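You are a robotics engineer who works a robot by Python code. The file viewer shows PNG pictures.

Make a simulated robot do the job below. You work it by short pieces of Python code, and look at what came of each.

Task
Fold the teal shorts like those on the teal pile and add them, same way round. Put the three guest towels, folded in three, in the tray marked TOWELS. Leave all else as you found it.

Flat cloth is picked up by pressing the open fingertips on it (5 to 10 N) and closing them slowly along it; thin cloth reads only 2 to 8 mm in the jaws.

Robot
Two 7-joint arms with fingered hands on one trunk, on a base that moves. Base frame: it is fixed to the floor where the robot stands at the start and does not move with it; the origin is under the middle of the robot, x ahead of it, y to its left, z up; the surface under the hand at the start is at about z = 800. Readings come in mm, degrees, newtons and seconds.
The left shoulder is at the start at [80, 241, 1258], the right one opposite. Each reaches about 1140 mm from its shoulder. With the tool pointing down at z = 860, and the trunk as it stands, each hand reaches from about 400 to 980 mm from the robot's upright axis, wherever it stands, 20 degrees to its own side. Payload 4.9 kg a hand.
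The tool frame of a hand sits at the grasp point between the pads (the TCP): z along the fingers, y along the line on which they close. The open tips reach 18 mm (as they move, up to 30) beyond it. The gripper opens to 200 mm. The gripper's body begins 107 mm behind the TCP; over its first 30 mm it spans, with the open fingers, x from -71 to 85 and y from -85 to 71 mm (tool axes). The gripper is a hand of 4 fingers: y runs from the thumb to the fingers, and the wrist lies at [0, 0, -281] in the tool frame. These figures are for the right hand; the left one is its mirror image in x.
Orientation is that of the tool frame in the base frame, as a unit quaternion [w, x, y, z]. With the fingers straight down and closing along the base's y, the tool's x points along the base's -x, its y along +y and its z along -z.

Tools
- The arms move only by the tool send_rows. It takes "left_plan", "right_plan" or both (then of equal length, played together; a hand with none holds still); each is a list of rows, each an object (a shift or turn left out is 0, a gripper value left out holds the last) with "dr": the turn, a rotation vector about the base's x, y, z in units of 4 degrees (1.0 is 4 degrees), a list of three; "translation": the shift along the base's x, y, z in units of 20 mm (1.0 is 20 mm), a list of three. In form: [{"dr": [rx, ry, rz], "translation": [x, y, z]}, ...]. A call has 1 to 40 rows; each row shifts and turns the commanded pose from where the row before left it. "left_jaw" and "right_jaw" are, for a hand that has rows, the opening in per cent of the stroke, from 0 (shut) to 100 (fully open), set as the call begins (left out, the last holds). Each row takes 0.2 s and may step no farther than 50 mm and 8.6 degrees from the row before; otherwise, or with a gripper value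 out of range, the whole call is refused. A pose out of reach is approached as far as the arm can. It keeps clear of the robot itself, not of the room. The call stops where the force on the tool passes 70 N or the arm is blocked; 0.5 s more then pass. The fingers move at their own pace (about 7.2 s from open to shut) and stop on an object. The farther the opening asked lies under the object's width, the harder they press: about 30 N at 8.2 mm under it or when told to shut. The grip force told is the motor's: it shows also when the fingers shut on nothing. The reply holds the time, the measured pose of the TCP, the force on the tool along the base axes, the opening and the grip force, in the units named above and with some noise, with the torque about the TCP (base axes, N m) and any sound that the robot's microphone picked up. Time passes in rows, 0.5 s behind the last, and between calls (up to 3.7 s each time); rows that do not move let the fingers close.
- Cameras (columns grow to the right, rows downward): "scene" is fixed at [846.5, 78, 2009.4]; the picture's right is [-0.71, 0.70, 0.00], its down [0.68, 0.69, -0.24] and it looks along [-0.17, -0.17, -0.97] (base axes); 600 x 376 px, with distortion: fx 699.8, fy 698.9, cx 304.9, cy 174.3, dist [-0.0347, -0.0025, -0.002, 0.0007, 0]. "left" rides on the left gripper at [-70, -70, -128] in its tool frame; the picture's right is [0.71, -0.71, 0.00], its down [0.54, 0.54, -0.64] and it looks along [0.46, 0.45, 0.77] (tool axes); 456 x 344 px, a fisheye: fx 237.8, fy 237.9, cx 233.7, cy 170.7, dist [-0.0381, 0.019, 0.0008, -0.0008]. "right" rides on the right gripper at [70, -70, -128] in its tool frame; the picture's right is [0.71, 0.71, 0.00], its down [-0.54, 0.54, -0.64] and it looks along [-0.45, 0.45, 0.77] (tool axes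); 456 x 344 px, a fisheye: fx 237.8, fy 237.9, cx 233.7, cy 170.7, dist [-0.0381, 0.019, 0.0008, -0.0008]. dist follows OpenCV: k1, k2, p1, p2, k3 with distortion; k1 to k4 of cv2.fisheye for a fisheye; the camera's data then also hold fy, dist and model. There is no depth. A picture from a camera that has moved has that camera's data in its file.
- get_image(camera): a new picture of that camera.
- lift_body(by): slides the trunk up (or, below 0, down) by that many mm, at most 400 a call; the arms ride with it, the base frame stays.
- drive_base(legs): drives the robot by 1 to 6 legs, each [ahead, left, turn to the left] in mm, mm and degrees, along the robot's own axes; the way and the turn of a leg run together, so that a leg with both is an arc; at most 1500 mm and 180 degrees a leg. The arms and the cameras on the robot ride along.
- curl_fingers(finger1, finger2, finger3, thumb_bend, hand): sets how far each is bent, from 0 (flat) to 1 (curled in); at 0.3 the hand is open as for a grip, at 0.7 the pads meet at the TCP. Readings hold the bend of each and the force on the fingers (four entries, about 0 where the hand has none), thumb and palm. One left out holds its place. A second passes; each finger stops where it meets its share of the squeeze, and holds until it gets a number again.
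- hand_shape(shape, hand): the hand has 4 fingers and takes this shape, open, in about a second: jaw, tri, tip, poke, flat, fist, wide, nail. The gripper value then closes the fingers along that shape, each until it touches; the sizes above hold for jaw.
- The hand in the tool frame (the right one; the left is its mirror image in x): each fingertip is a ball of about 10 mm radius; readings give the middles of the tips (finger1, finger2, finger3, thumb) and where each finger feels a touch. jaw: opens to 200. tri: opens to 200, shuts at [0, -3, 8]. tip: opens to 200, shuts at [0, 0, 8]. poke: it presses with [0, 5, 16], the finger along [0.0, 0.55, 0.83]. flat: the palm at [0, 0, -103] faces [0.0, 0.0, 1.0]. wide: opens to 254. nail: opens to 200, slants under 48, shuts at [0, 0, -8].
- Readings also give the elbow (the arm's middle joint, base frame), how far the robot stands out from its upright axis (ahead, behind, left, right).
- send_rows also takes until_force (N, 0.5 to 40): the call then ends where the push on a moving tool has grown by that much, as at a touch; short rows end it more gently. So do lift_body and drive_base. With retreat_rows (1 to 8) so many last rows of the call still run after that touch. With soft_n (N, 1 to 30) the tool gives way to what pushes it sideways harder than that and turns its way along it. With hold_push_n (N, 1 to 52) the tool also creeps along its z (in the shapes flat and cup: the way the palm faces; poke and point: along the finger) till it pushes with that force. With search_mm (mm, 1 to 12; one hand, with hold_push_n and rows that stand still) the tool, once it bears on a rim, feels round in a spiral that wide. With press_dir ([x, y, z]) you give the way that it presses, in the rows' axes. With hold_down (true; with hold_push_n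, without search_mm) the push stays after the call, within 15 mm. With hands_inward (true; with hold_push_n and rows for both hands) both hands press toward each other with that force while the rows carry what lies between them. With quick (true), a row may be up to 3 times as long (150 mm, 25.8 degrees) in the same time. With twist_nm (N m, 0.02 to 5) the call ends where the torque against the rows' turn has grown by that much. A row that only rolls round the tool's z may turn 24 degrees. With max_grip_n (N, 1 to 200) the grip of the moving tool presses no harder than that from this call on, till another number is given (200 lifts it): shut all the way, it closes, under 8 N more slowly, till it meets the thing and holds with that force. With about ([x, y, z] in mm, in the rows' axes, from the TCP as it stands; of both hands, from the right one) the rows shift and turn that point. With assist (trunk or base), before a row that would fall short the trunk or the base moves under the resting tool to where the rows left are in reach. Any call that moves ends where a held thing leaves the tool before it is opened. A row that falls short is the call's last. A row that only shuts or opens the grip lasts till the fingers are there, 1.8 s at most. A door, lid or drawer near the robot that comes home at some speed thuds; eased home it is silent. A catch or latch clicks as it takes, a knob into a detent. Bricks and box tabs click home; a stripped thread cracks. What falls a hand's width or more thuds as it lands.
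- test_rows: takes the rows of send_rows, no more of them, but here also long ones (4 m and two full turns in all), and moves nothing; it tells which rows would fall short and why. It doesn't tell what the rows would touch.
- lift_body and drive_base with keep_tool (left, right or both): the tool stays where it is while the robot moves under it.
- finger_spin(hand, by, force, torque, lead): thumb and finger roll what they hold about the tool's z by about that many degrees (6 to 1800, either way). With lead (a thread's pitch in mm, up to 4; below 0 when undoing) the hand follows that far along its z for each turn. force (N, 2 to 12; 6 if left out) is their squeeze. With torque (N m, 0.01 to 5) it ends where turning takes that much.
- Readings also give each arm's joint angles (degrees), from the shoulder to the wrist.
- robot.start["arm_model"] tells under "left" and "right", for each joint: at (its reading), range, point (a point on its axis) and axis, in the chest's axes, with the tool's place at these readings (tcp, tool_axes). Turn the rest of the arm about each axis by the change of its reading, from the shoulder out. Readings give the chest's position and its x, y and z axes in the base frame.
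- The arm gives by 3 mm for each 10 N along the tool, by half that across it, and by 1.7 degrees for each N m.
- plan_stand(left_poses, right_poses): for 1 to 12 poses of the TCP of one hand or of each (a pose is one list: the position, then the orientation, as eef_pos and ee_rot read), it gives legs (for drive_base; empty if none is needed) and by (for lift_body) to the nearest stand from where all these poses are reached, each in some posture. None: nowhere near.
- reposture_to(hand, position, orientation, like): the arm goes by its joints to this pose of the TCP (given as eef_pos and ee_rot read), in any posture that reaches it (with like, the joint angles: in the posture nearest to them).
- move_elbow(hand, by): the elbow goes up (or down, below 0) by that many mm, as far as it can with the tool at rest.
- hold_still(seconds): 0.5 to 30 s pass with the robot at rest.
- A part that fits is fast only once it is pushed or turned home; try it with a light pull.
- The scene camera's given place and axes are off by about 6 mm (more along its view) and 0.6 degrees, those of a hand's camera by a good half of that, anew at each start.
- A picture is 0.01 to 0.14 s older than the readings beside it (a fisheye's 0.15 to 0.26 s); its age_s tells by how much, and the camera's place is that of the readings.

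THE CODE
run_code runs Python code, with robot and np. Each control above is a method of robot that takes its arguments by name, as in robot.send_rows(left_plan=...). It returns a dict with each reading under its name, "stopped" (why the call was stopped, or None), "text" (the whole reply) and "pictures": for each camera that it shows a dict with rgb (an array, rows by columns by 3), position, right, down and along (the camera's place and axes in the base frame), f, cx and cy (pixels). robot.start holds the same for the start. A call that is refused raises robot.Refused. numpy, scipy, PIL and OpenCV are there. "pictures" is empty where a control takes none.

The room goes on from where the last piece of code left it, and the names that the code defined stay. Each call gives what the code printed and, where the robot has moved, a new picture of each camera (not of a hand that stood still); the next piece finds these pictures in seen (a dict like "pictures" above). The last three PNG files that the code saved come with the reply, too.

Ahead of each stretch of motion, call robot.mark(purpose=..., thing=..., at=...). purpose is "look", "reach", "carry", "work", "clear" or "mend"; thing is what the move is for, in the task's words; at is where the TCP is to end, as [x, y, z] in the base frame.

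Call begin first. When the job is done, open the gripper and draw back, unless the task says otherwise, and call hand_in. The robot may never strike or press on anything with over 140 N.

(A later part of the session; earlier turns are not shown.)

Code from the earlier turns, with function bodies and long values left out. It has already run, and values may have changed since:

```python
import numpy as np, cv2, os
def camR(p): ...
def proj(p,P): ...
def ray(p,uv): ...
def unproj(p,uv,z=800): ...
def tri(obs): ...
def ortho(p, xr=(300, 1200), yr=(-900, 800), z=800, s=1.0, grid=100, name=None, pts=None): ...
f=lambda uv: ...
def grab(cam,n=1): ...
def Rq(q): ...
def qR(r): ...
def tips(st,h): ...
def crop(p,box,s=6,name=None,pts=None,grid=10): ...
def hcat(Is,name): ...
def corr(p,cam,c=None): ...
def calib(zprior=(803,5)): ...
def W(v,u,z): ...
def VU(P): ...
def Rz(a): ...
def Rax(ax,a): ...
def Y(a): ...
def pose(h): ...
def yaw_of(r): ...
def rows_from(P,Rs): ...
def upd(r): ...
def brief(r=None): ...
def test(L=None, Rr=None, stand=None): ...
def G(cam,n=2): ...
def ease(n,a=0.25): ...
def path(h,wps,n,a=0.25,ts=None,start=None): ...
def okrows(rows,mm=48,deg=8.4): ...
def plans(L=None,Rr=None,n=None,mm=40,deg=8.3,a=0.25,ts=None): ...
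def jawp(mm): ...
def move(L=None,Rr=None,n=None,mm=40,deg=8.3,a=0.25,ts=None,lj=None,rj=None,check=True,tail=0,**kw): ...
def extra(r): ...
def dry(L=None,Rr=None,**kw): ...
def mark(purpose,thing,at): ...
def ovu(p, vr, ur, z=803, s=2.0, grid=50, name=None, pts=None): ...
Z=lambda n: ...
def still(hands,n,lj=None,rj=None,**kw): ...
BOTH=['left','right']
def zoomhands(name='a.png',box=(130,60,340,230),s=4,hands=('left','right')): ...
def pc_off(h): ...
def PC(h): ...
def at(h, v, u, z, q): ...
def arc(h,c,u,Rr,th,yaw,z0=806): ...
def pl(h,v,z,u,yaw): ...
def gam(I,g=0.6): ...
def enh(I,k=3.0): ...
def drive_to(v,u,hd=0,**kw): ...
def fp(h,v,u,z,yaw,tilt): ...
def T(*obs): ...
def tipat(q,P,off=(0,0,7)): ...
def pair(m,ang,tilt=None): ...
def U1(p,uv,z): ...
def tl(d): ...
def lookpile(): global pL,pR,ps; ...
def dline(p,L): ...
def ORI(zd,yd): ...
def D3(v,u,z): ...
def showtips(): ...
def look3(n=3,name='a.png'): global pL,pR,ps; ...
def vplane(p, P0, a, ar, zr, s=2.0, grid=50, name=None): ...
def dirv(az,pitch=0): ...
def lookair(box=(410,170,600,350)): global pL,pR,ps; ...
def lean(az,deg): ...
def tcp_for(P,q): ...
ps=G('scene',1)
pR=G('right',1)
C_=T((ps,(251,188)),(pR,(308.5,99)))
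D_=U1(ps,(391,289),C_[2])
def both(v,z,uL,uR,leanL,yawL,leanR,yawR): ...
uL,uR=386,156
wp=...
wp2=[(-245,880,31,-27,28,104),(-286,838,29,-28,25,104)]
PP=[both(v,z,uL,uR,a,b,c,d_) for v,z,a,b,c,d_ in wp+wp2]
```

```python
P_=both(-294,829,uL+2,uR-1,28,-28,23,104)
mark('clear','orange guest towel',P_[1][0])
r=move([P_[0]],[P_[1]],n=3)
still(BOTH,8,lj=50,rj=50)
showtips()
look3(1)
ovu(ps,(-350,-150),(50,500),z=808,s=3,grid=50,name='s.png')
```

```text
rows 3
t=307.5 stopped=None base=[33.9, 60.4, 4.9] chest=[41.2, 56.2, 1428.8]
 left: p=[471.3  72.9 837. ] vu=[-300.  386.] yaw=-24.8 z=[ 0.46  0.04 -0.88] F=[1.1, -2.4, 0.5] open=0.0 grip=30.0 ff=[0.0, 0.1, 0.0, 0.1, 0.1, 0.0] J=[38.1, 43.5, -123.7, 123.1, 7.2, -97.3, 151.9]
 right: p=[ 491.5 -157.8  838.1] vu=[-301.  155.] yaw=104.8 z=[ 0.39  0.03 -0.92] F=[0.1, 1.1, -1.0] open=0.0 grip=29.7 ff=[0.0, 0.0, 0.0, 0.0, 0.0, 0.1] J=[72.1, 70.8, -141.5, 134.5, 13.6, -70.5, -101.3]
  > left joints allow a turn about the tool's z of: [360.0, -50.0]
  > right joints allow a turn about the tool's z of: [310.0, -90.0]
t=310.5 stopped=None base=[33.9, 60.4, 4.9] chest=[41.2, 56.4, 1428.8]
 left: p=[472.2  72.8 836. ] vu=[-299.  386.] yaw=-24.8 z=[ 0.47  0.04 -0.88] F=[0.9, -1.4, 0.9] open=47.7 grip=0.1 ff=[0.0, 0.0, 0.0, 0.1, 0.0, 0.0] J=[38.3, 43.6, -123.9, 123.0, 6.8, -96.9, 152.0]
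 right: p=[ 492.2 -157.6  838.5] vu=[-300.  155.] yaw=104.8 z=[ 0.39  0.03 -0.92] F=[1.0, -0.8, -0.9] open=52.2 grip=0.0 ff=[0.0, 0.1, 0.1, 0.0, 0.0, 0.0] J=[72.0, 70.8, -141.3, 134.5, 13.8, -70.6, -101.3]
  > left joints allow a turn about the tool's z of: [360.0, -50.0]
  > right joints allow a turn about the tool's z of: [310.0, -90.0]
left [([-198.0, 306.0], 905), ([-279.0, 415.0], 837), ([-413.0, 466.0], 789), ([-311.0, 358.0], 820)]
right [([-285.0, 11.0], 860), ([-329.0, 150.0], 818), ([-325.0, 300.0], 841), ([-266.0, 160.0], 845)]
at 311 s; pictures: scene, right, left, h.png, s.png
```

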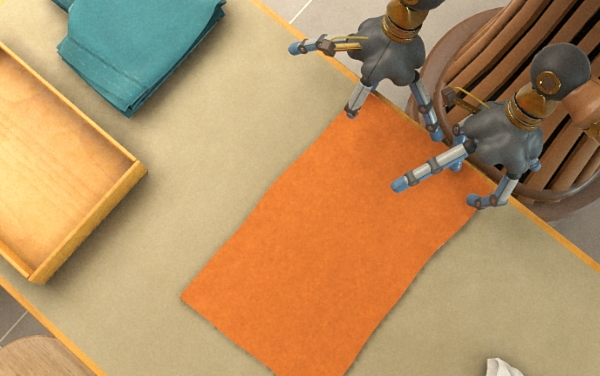

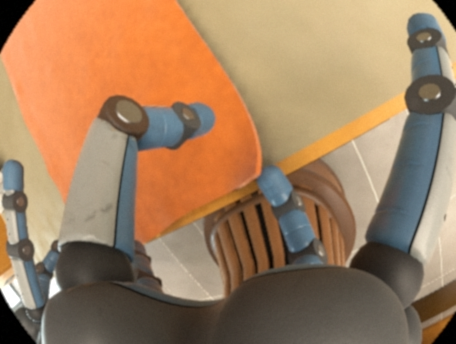

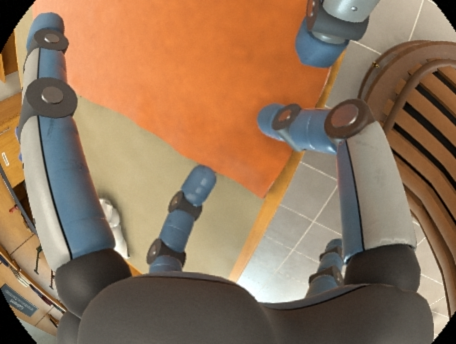

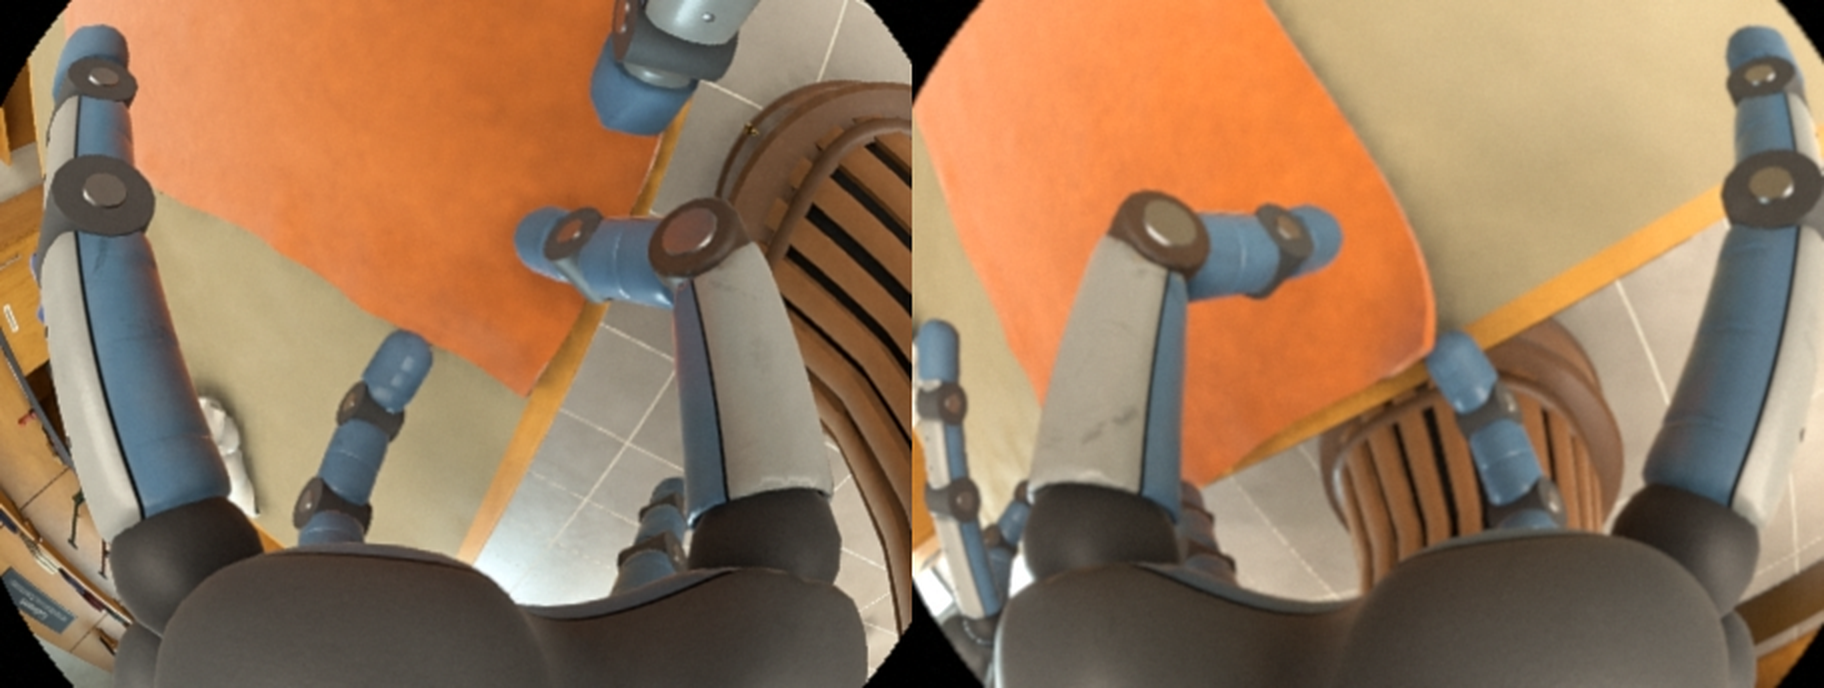

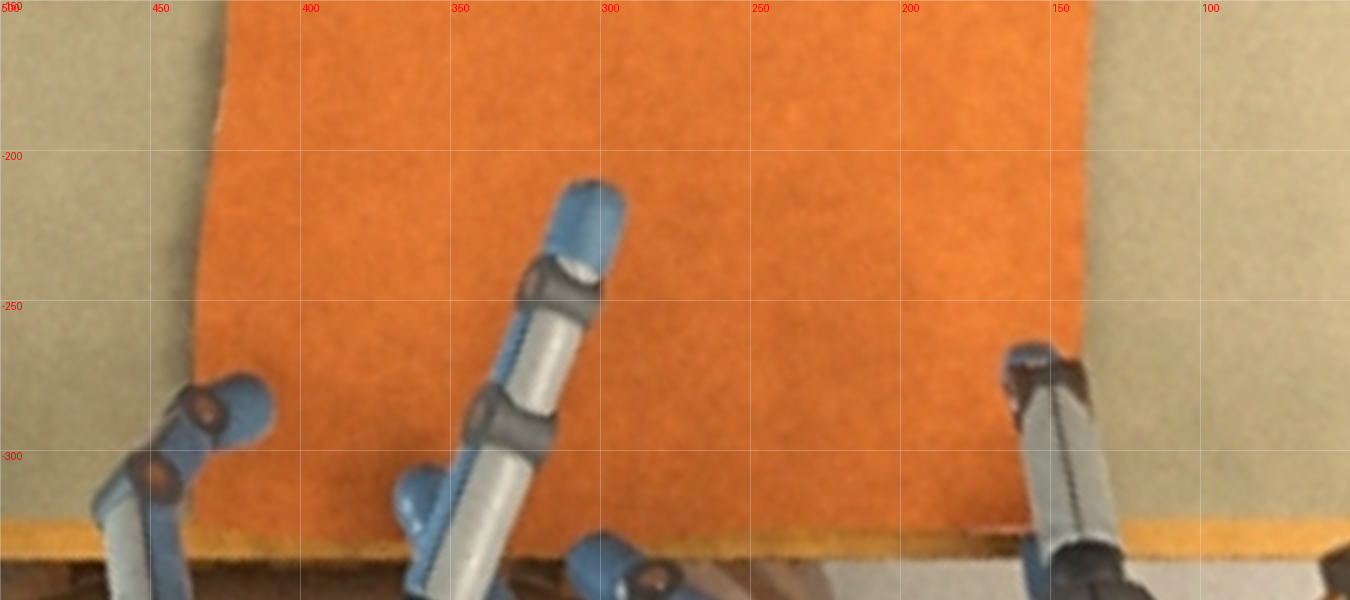

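```python
vP=-168; uLp,uRp=404,158
qL,qR=Y(-75),Y(105)
pl_,ql_=pose('left'); pr_,qr_=pose('right')
Lp=[(pl_+D3(-2,2,30),lean(0,20)*Y(-30)),(W(-255,398,895),lean(0,8)*Y(-50)),(W(-180,uLp,875),Y(-72)),(W(vP,uLp,850),qL),(W(vP,uLp,830),qL)]
Rp=[(pr_+D3(-12,0,16),lean(0,12)*Y(104)),(W(-265,156,890),lean(0,5)*Y(105)),(W(-180,uRp,875),qR),(W(vP,uRp,850),qR),(W(vP,uRp,830),qR)]
mark('reach','orange guest towel',W(vP,uRp,824))
r=move(Lp,Rp,mm=20,deg=7,lj=44,rj=44,tail=1,ts=[0,0.2,0.45,0.75,0.88,1] if False else None)
showtips()
look3(1)
ovu(ps,(-350,220),(50,500),z=806,s=2,grid=50,name='s.png')
```

```text
rows 17
t=314.1 stopped=None base=[33.9, 60.4, 4.9] chest=[43.7, 56.7, 1428.6]
 left: p=[601.7 102.4 830.4] vu=[-168.  404.] yaw=-75.0 z=[-0. -0. -1.] F=[-0.2, -0.9, 1.4] open=44.4 grip=0.1 ff=[0.0, 0.0, 0.0, 0.0, 0.1, 0.0] J=[28.9, 57.2, -102.6, 98.5, 55.4, -84.1, 85.3]
 right: p=[ 623.2 -143.   829.2] vu=[-168.  158.] yaw=105.0 z=[-0.01  0.   -1.  ] F=[1.0, -0.9, 1.9] open=43.3 grip=0.1 ff=[0.1, 0.0, 0.0, 0.0, 0.0, 0.0] J=[52.7, 76.3, -121.7, 107.0, 65.8, -65.2, -126.6]
  > left joints allow a turn about the tool's z of: [270.0, -120.0]
  > right joints allow a turn about the tool's z of: [350.0, -50.0]
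left [([-144.0, 263.0], 841), ([-136.0, 410.0], 822), ([-192.0, 546.0], 841), ([-199.0, 398.0], 822)]
right [([-144.0, 14.0], 841), ([-200.0, 152.0], 821), ([-193.0, 302.0], 843), ([-137.0, 163.0], 821)]
at 314 s; pictures: scene, right, left, h.png, s.png
```

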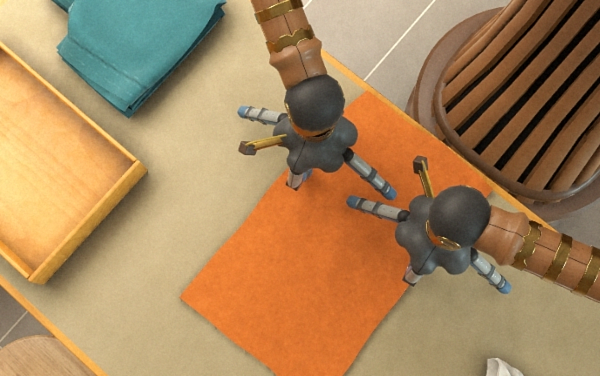

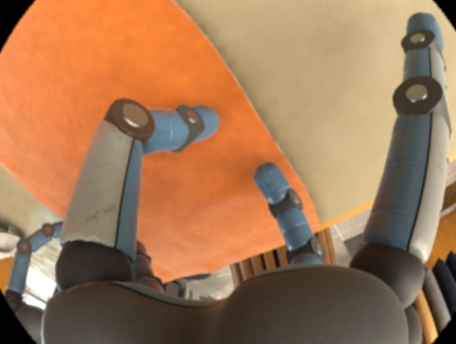

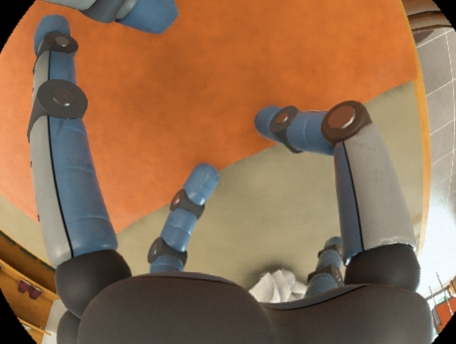

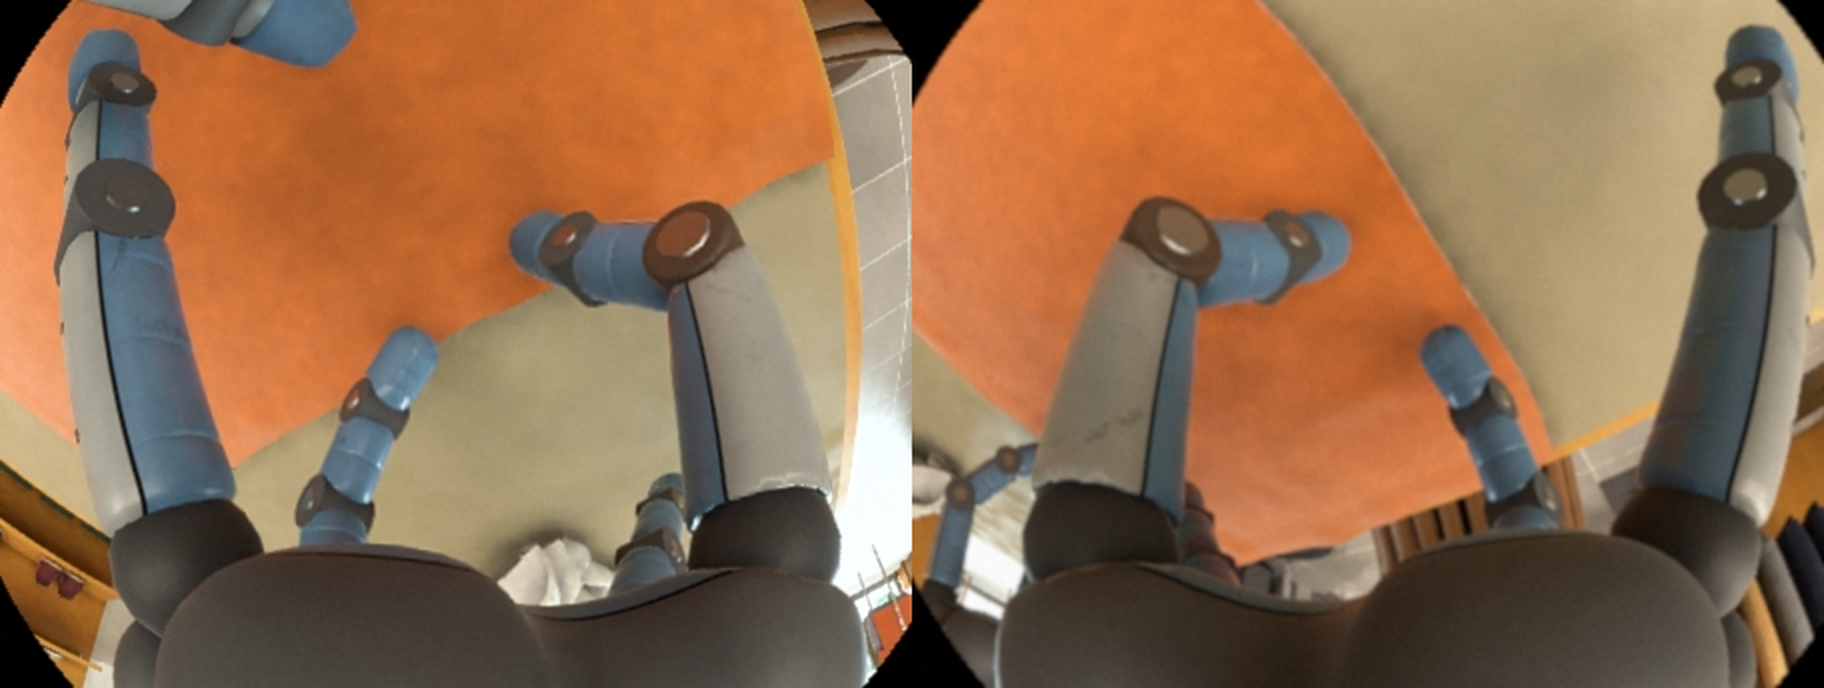

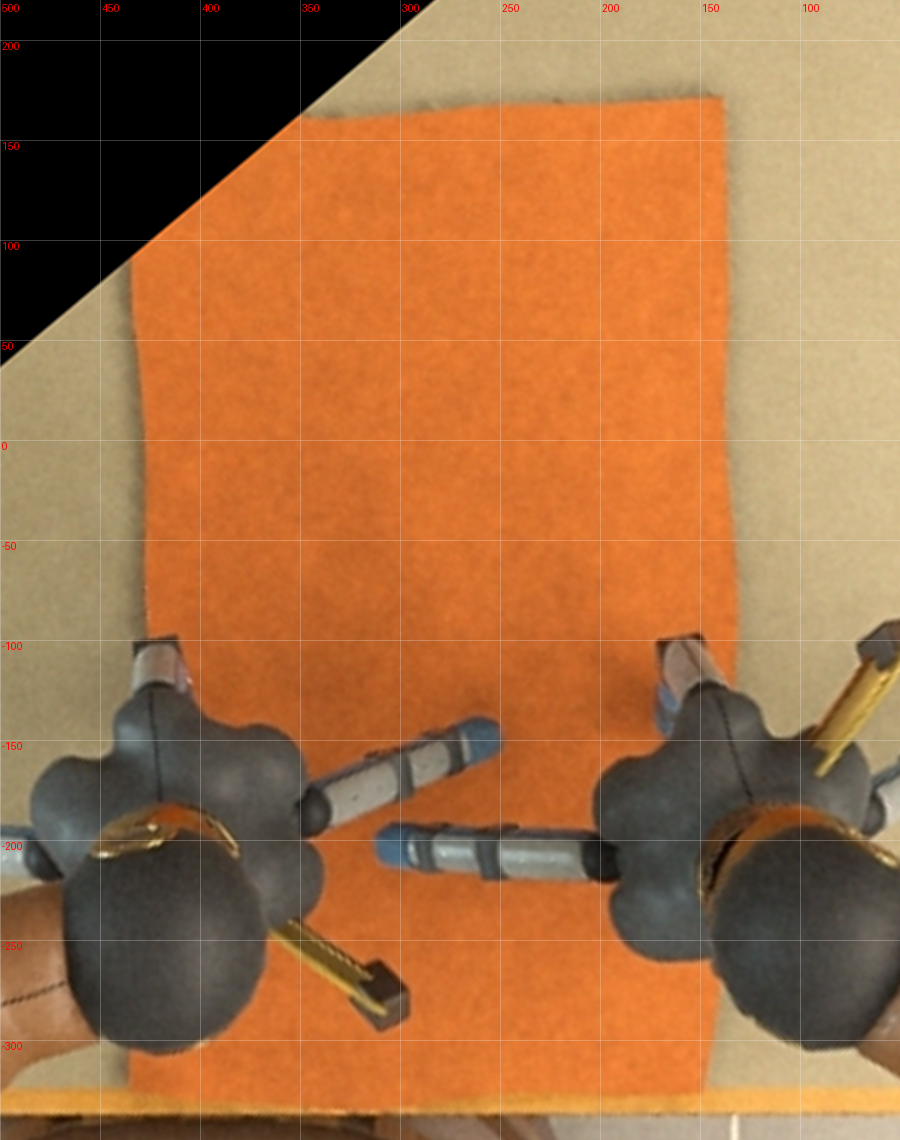

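```python
mark('work','orange guest towel',W(vP,uRp,824))
still(BOTH,5,hold_push_n=8)
still(BOTH,9,lj=0,rj=0,hold_push_n=8)
showtips()
zoomhands('a.png')
ps=G('scene',1); ovu(ps,(-350,220),(50,500),z=806,s=1.6,grid=50,name='s.png')
```

```text
t=315.4 stopped=None base=[33.9, 60.4, 4.9] chest=[43.5, 56.8, 1428.6]
 left: p=[601.6 102.1 823.7] vu=[-168.  404.] yaw=-75.0 z=[-0. -0. -1.] F=[0.2, 0.7, 1.4] open=44.4 grip=0.1 ff=[0.0, 0.1, 0.0, 0.0, 0.0, 0.1] J=[28.8, 56.7, -102.8, 97.8, 54.9, -83.6, 85.1]
 right: p=[ 623.8 -142.8  824.8] vu=[-168.  158.] yaw=105.0 z=[-0.01  0.   -1.  ] F=[0.3, -1.0, 1.6] open=43.3 grip=0.0 ff=[0.0, 0.0, 0.0, 0.0, 0.0, 0.1] J=[52.6, 75.9, -121.9, 106.5, 65.5, -64.9, -126.7]
  > left joints allow a turn about the tool's z of: [270.0, -120.0]
  > right joints allow a turn about the tool's z of: [350.0, -50.0]
t=319.2 stopped=None base=[33.9, 60.4, 4.9] chest=[42.1, 56.9, 1428.7]
 left: p=[601.8 102.4 821.7] vu=[-168.  404.] yaw=-75.0 z=[ 0. -0. -1.] F=[0.2, -1.2, 7.8] open=0.0 grip=30.5 ff=[0.1, 0.0, 0.0, 0.0, 0.0, 0.0] J=[28.9, 56.5, -102.9, 97.6, 54.6, -83.3, 84.8]
 right: p=[ 623.2 -142.5  821.2] vu=[-168.  158.] yaw=105.0 z=[-0.01  0.   -1.  ] F=[0.4, 0.1, 7.8] open=1.5 grip=29.8 ff=[0.0, 0.0, 0.1, 0.0, 0.0, 0.0] J=[52.5, 75.6, -122.1, 106.1, 65.2, -64.7, -126.9]
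  > left joints allow a turn about the tool's z of: [270.0, -120.0]
  > right joints allow a turn about the tool's z of: [350.0, -50.0]
left [([-147.0, 286.0], 817), ([-157.0, 405.0], 813), ([-188.0, 519.0], 815), ([-177.0, 403.0], 813)]
right [([-147.0, 33.0], 818), ([-180.0, 156.0], 813), ([-188.0, 273.0], 816), ([-162.0, 159.0], 814)]
at 319 s; pictures: scene, right, left, a.png, s.png
```

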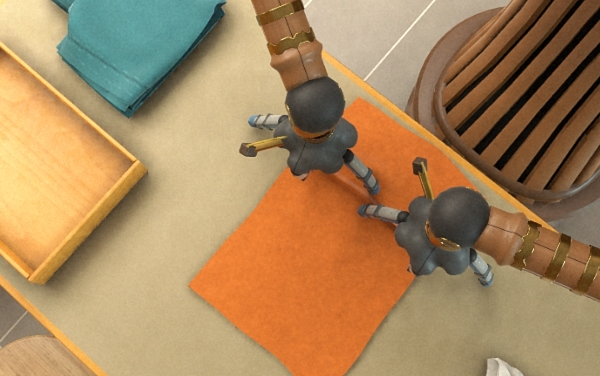

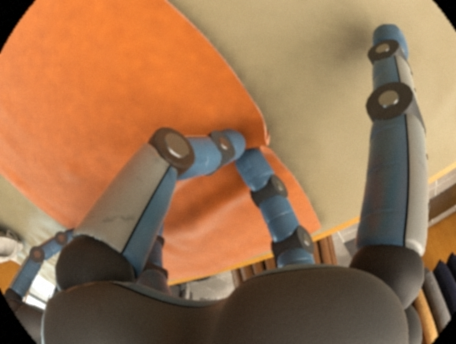

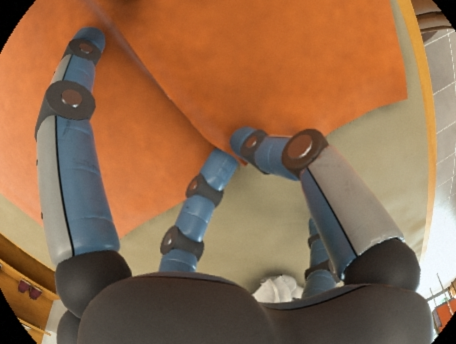

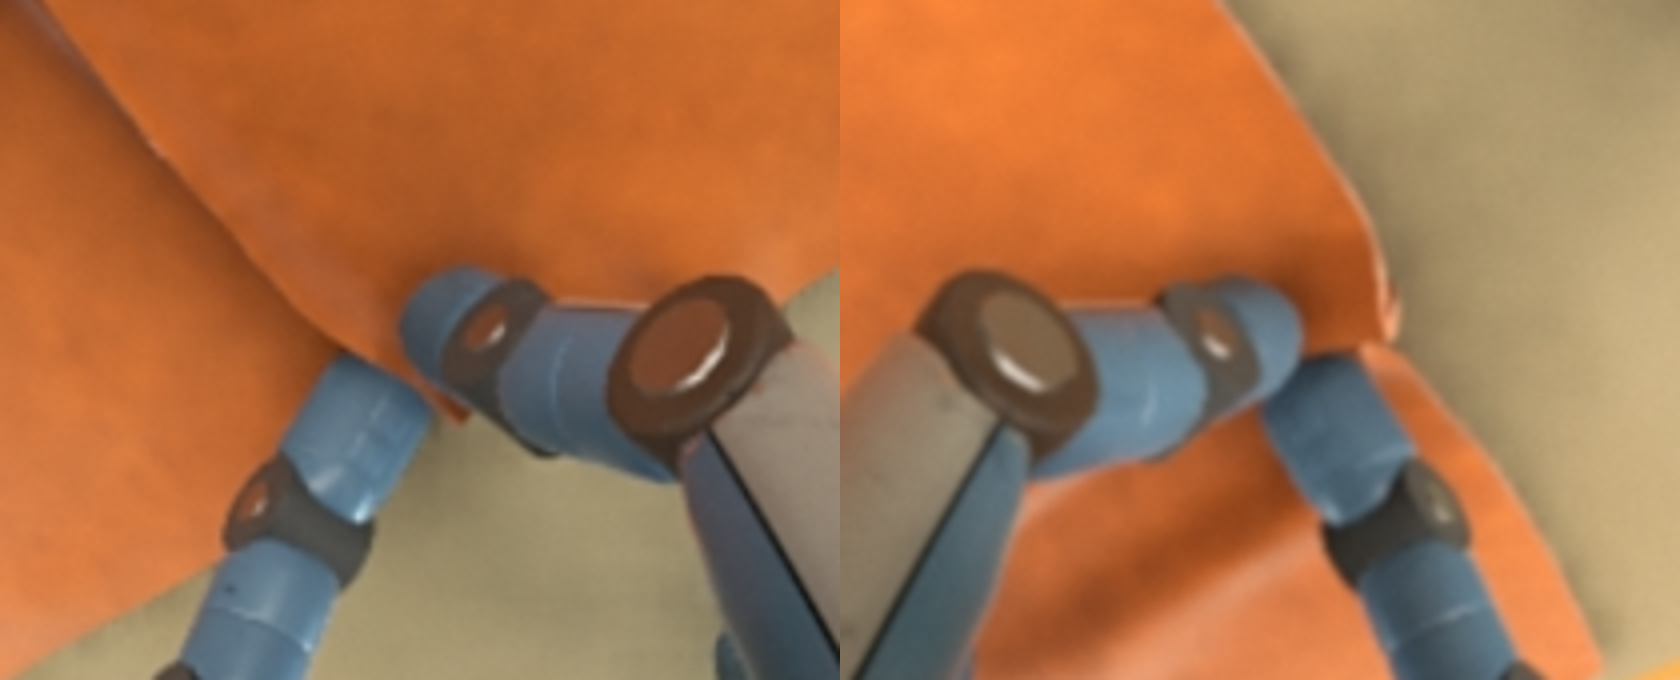

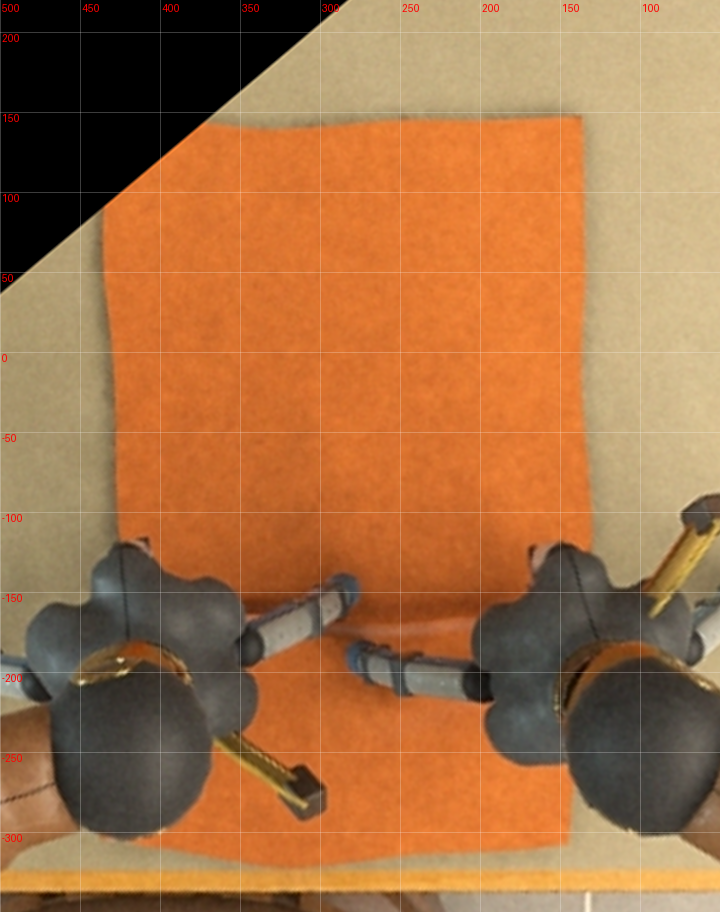

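```python
mark('carry','orange guest towel',W(-100,uRp,1230))
r=move([(W(vP+5,uLp,900),qL)],[(W(vP+5,uRp,900),qR)],mm=16,tail=1)
zoomhands('a.png')
```

```text
rows 7
t=320.9 stopped=None base=[33.9, 60.4, 4.9] chest=[43.6, 56.8, 1428.6]
 left: p=[605.5 102.5 896.8] vu=[-164.  404.] yaw=-75.0 z=[-0.01  0.01 -1.  ] F=[-0.3, -0.9, -1.3] open=0.0 grip=30.3 ff=[0.0, 0.0, 0.0, 0.0, 0.0, 0.0] J=[28.7, 60.4, -98.1, 103.5, 59.4, -90.1, 87.0]
 right: p=[ 628.8 -143.1  896.8] vu=[-163.  157.] yaw=105.0 z=[-0. -0. -1.] F=[0.6, -0.8, 0.3] open=1.5 grip=29.1 ff=[0.0, 0.0, 0.0, 0.0, 0.0, 0.0] J=[53.9, 81.1, -117.1, 112.5, 70.0, -69.2, -125.7]
  > left joints allow a turn about the tool's z of: [270.0, -110.0]
  > right joints allow a turn about the tool's z of: [330.0, -50.0]
at 321 s; pictures: scene, right, left, a.png
```

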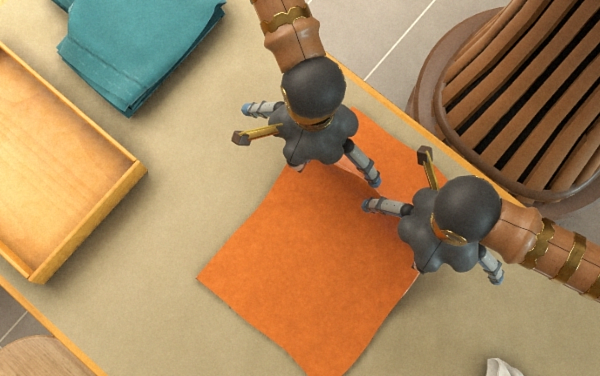

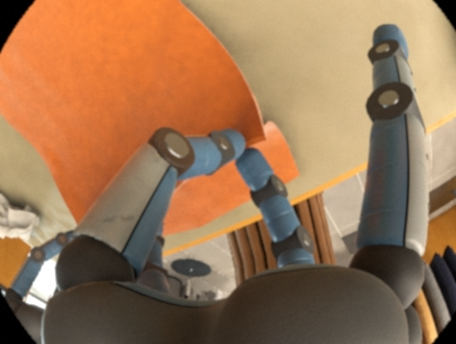

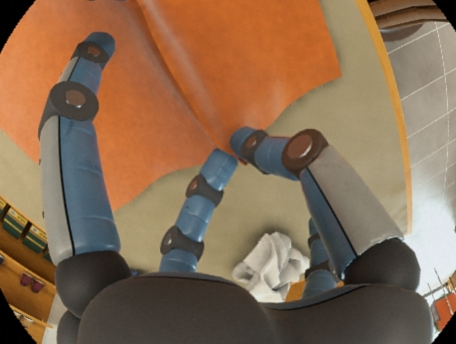

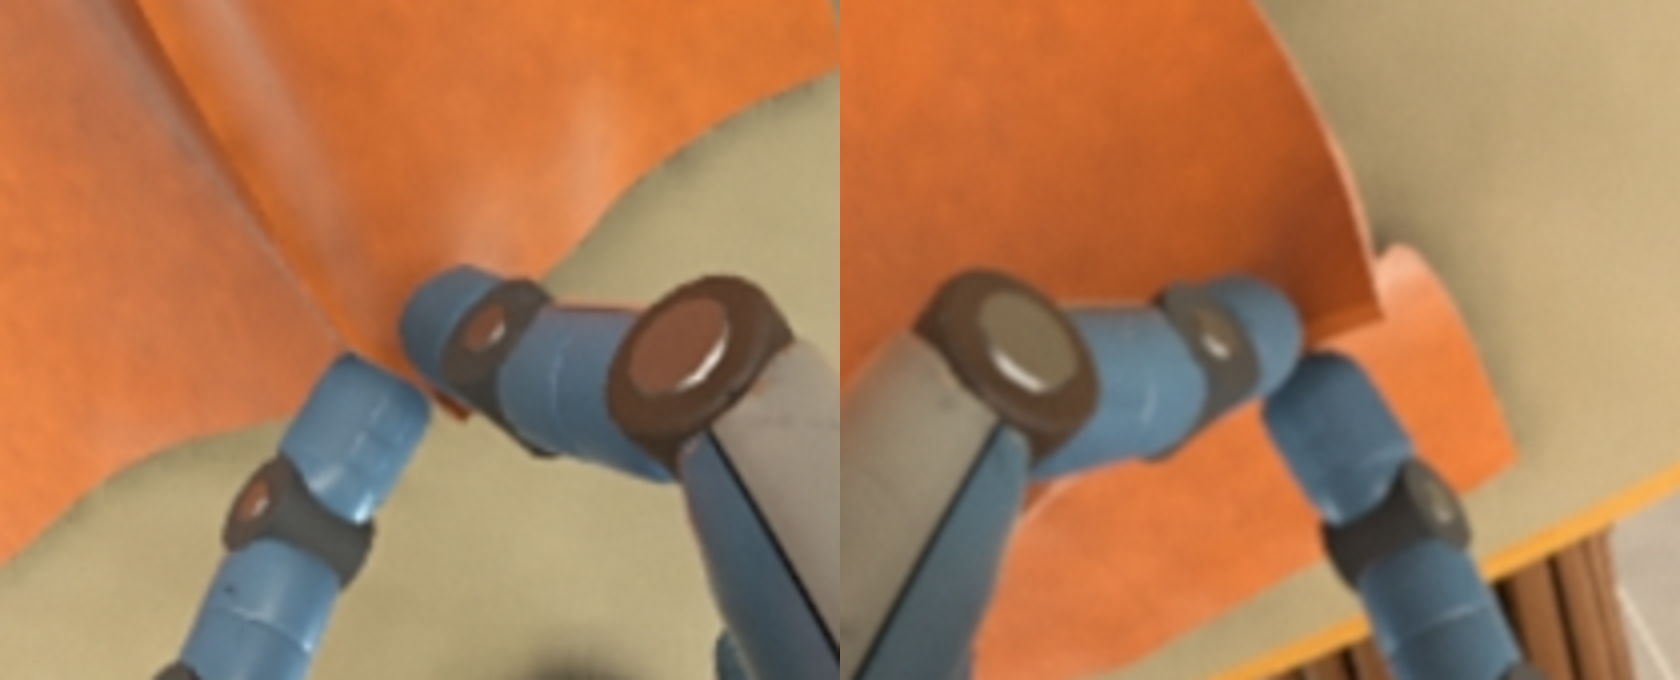

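```python
hw=123
um_=281
Lp=[(W(-150,uLp+10,1000),qL),(W(-110,uLp+45,1140),lean(0,12)*qL),(W(-110,uLp+80,1240),lean(0,22)*qL)]
Rp=[(W(-150,uRp+10,1000),qR),(W(-110,uRp+45,1140),lean(0,12)*qR),(W(-110,uRp+80,1240),lean(0,22)*qR)]
mark('carry','orange guest towel',W(118,-371,835))
r=move(Lp,Rp,mm=28)
drive_to(-660,-195,0)
look3(1)
```

```text
rows 17
t=324.7 stopped=None base=[33.9, 60.4, 4.9] chest=[43.2, 57.9, 1428.5]
 left: p=[ 652.6  187.5 1240.1] vu=[-109.  484.] yaw=-74.3 z=[ 0.38  0.03 -0.93] F=[-0.2, -0.5, -2.1] open=0.0 grip=29.6 ff=[0.0, 0.1, 0.1, 0.1, 0.0, 0.1] J=[37.9, 89.2, -78.9, 125.6, 73.3, -98.1, 94.8]
 right: p=[ 673.6  -57.3 1240.9] vu=[-110.  239.] yaw=106.3 z=[ 0.38  0.03 -0.93] F=[1.1, -2.0, -0.7] open=1.5 grip=29.9 ff=[0.0, 0.0, 0.0, 0.1, 0.0, 0.1] J=[52.2, 104.0, -86.7, 129.3, 80.6, -79.1, -110.6]
  > left joints allow a turn about the tool's z of: [270.0, -80.0]
  > right joints allow a turn about the tool's z of: [290.0, -60.0]
t=329.2 stopped=None base=[168.2, -539.7, 5.2] chest=[174.4, -537.6, 1428.5]
 left: p=[ 783.  -405.6 1239.7] vu=[ -33. -118.] yaw=-74.2 z=[ 0.37  0.03 -0.93] F=[-0.2, -0.4, 0.2] open=0.0 grip=30.2 ff=[0.0, 0.0, 0.0, 0.0, 0.0, 0.0] J=[37.8, 89.2, -78.9, 125.7, 73.3, -98.1, 94.8]
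 right: p=[ 805.7 -650.8 1240.4] vu=[ -32. -364.] yaw=106.5 z=[ 0.38  0.03 -0.93] F=[0.4, -0.4, -0.6] open=1.5 grip=29.9 ff=[0.0, 0.1, 0.1, 0.0, 0.1, 0.0] J=[52.3, 103.9, -86.7, 129.2, 80.6, -79.1, -110.7]
base vu [-657. -197.] 0.0
at 331 s; pictures: scene, right, left, s.png, h.png
```

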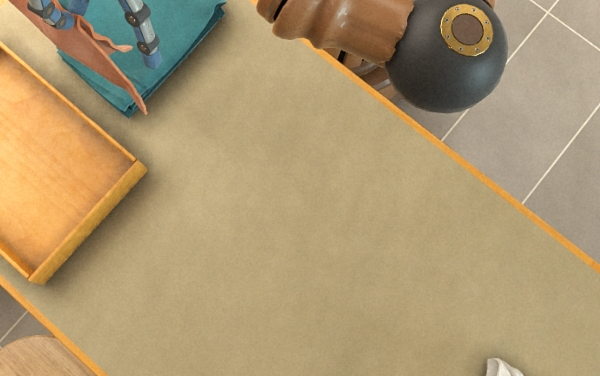

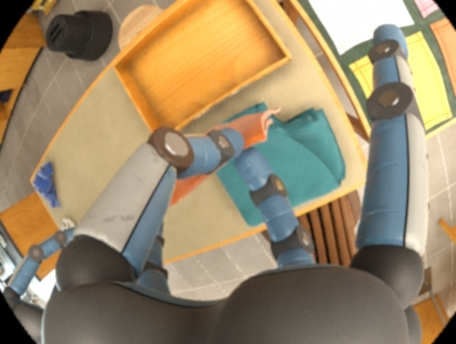

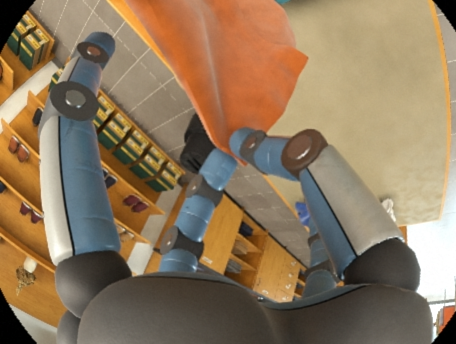

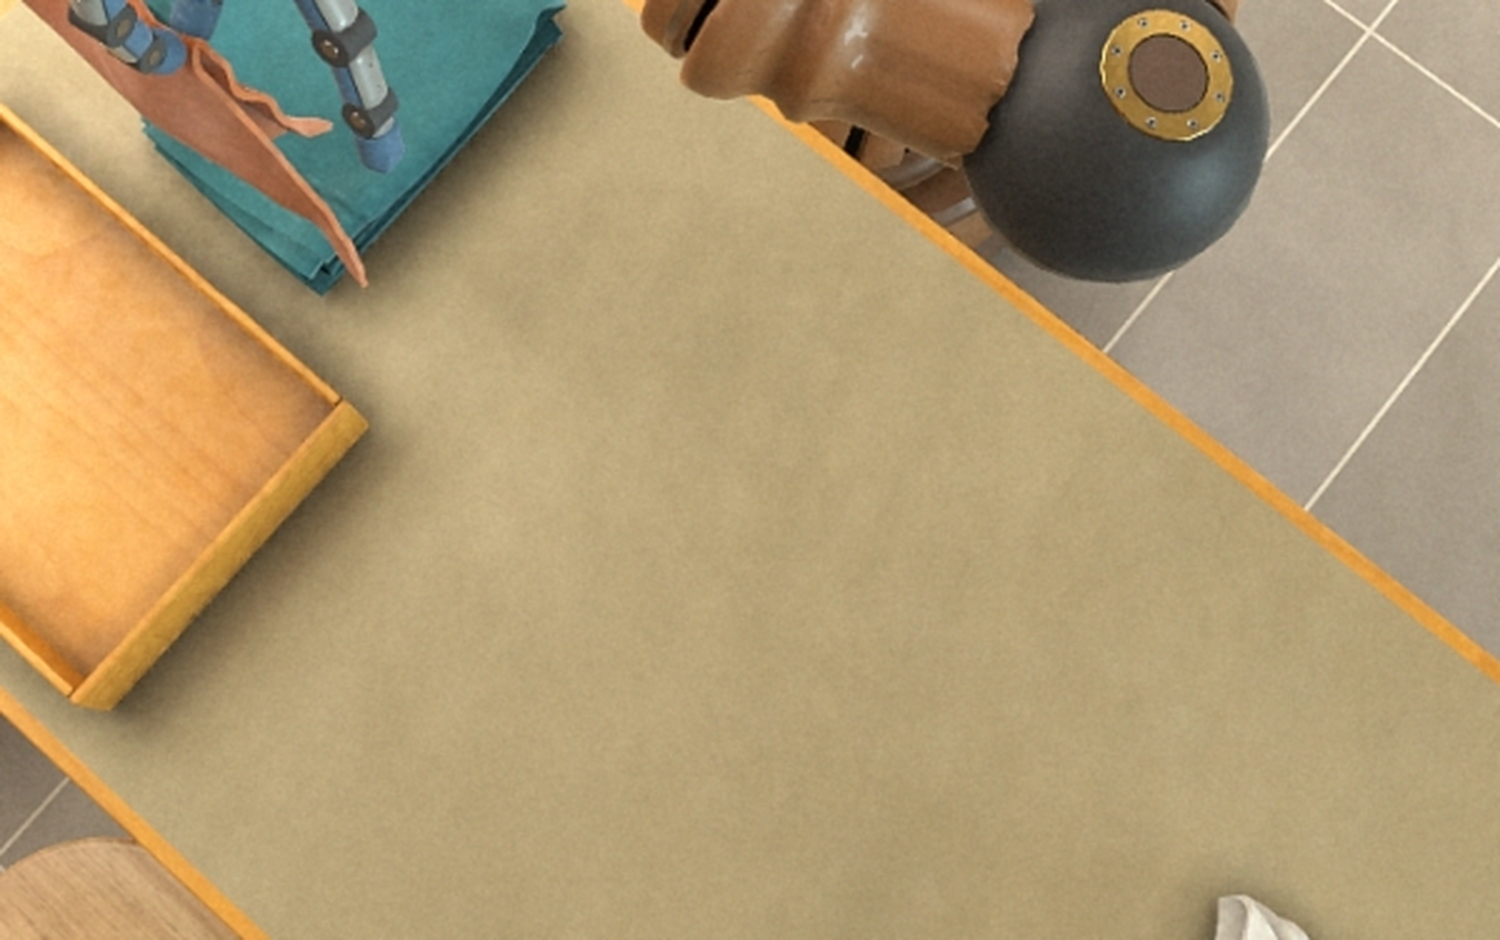

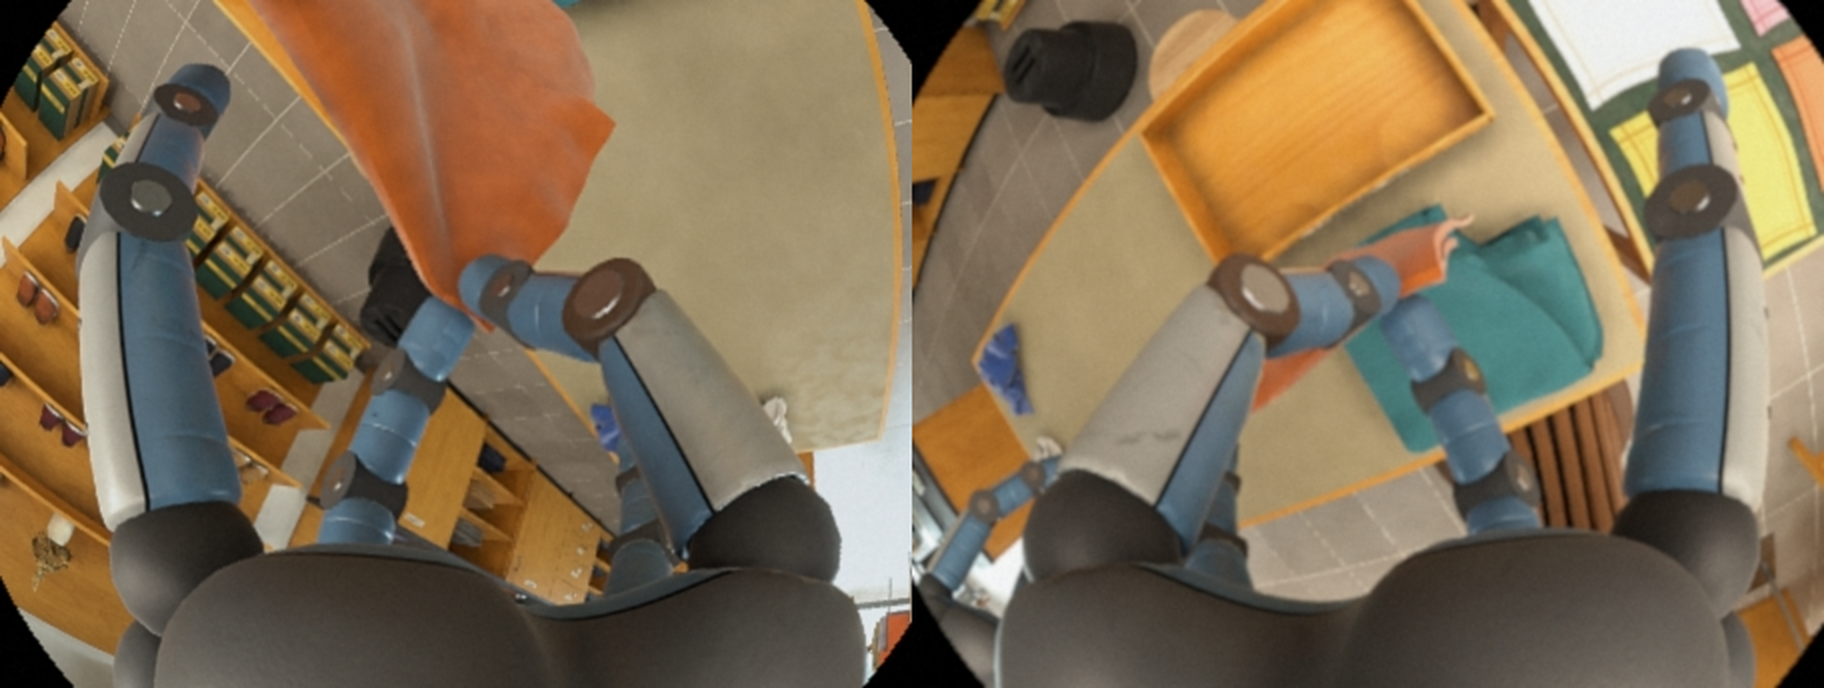

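```python
ps=G('scene',2); pR=G('right',3); pL=G('left',1)
hcat([ovu(ps,(0,350),(-470,-20),z=876,s=2,grid=25),ovu(pR,(0,350),(-470,-20),z=876,s=2,grid=25)],'a.png')
hcat([crop(ps,(0,0,170,300),3,grid=10),crop(pR,(105,0,305,150),6,grid=10)],'b.png')
for z in (890,900,910): print('E2 left',z,VU(U1(ps,(146,114.5),z)).round())
for z in (1065,1075,1085): print('E1 left',z,VU(U1(ps,(132.5,49.5),z)).round(), np.asarray(proj(pL,U1(ps,(132.5,49.5),z))).round())
print([ (VU(PC(h)).round(1),PC(h)[2].round(1)) for h in BOTH])
```

```text
E2 left 890 [-25. -95.]
E2 left 900 [-24. -91.]
E2 left 910 [-23. -87.]
E1 left 1065 [ -69. -108.] [307.  49.]
E1 left 1075 [ -67. -104.] [307.  56.]
E1 left 1085 [-66. -99.] [307.  64.]
[(array([ -28.4, -118. ]), np.float64(1232.1)), (array([ -30.7, -364.9]), np.float64(1232.8))]
at 331 s; pictures: a.png, b.png
```

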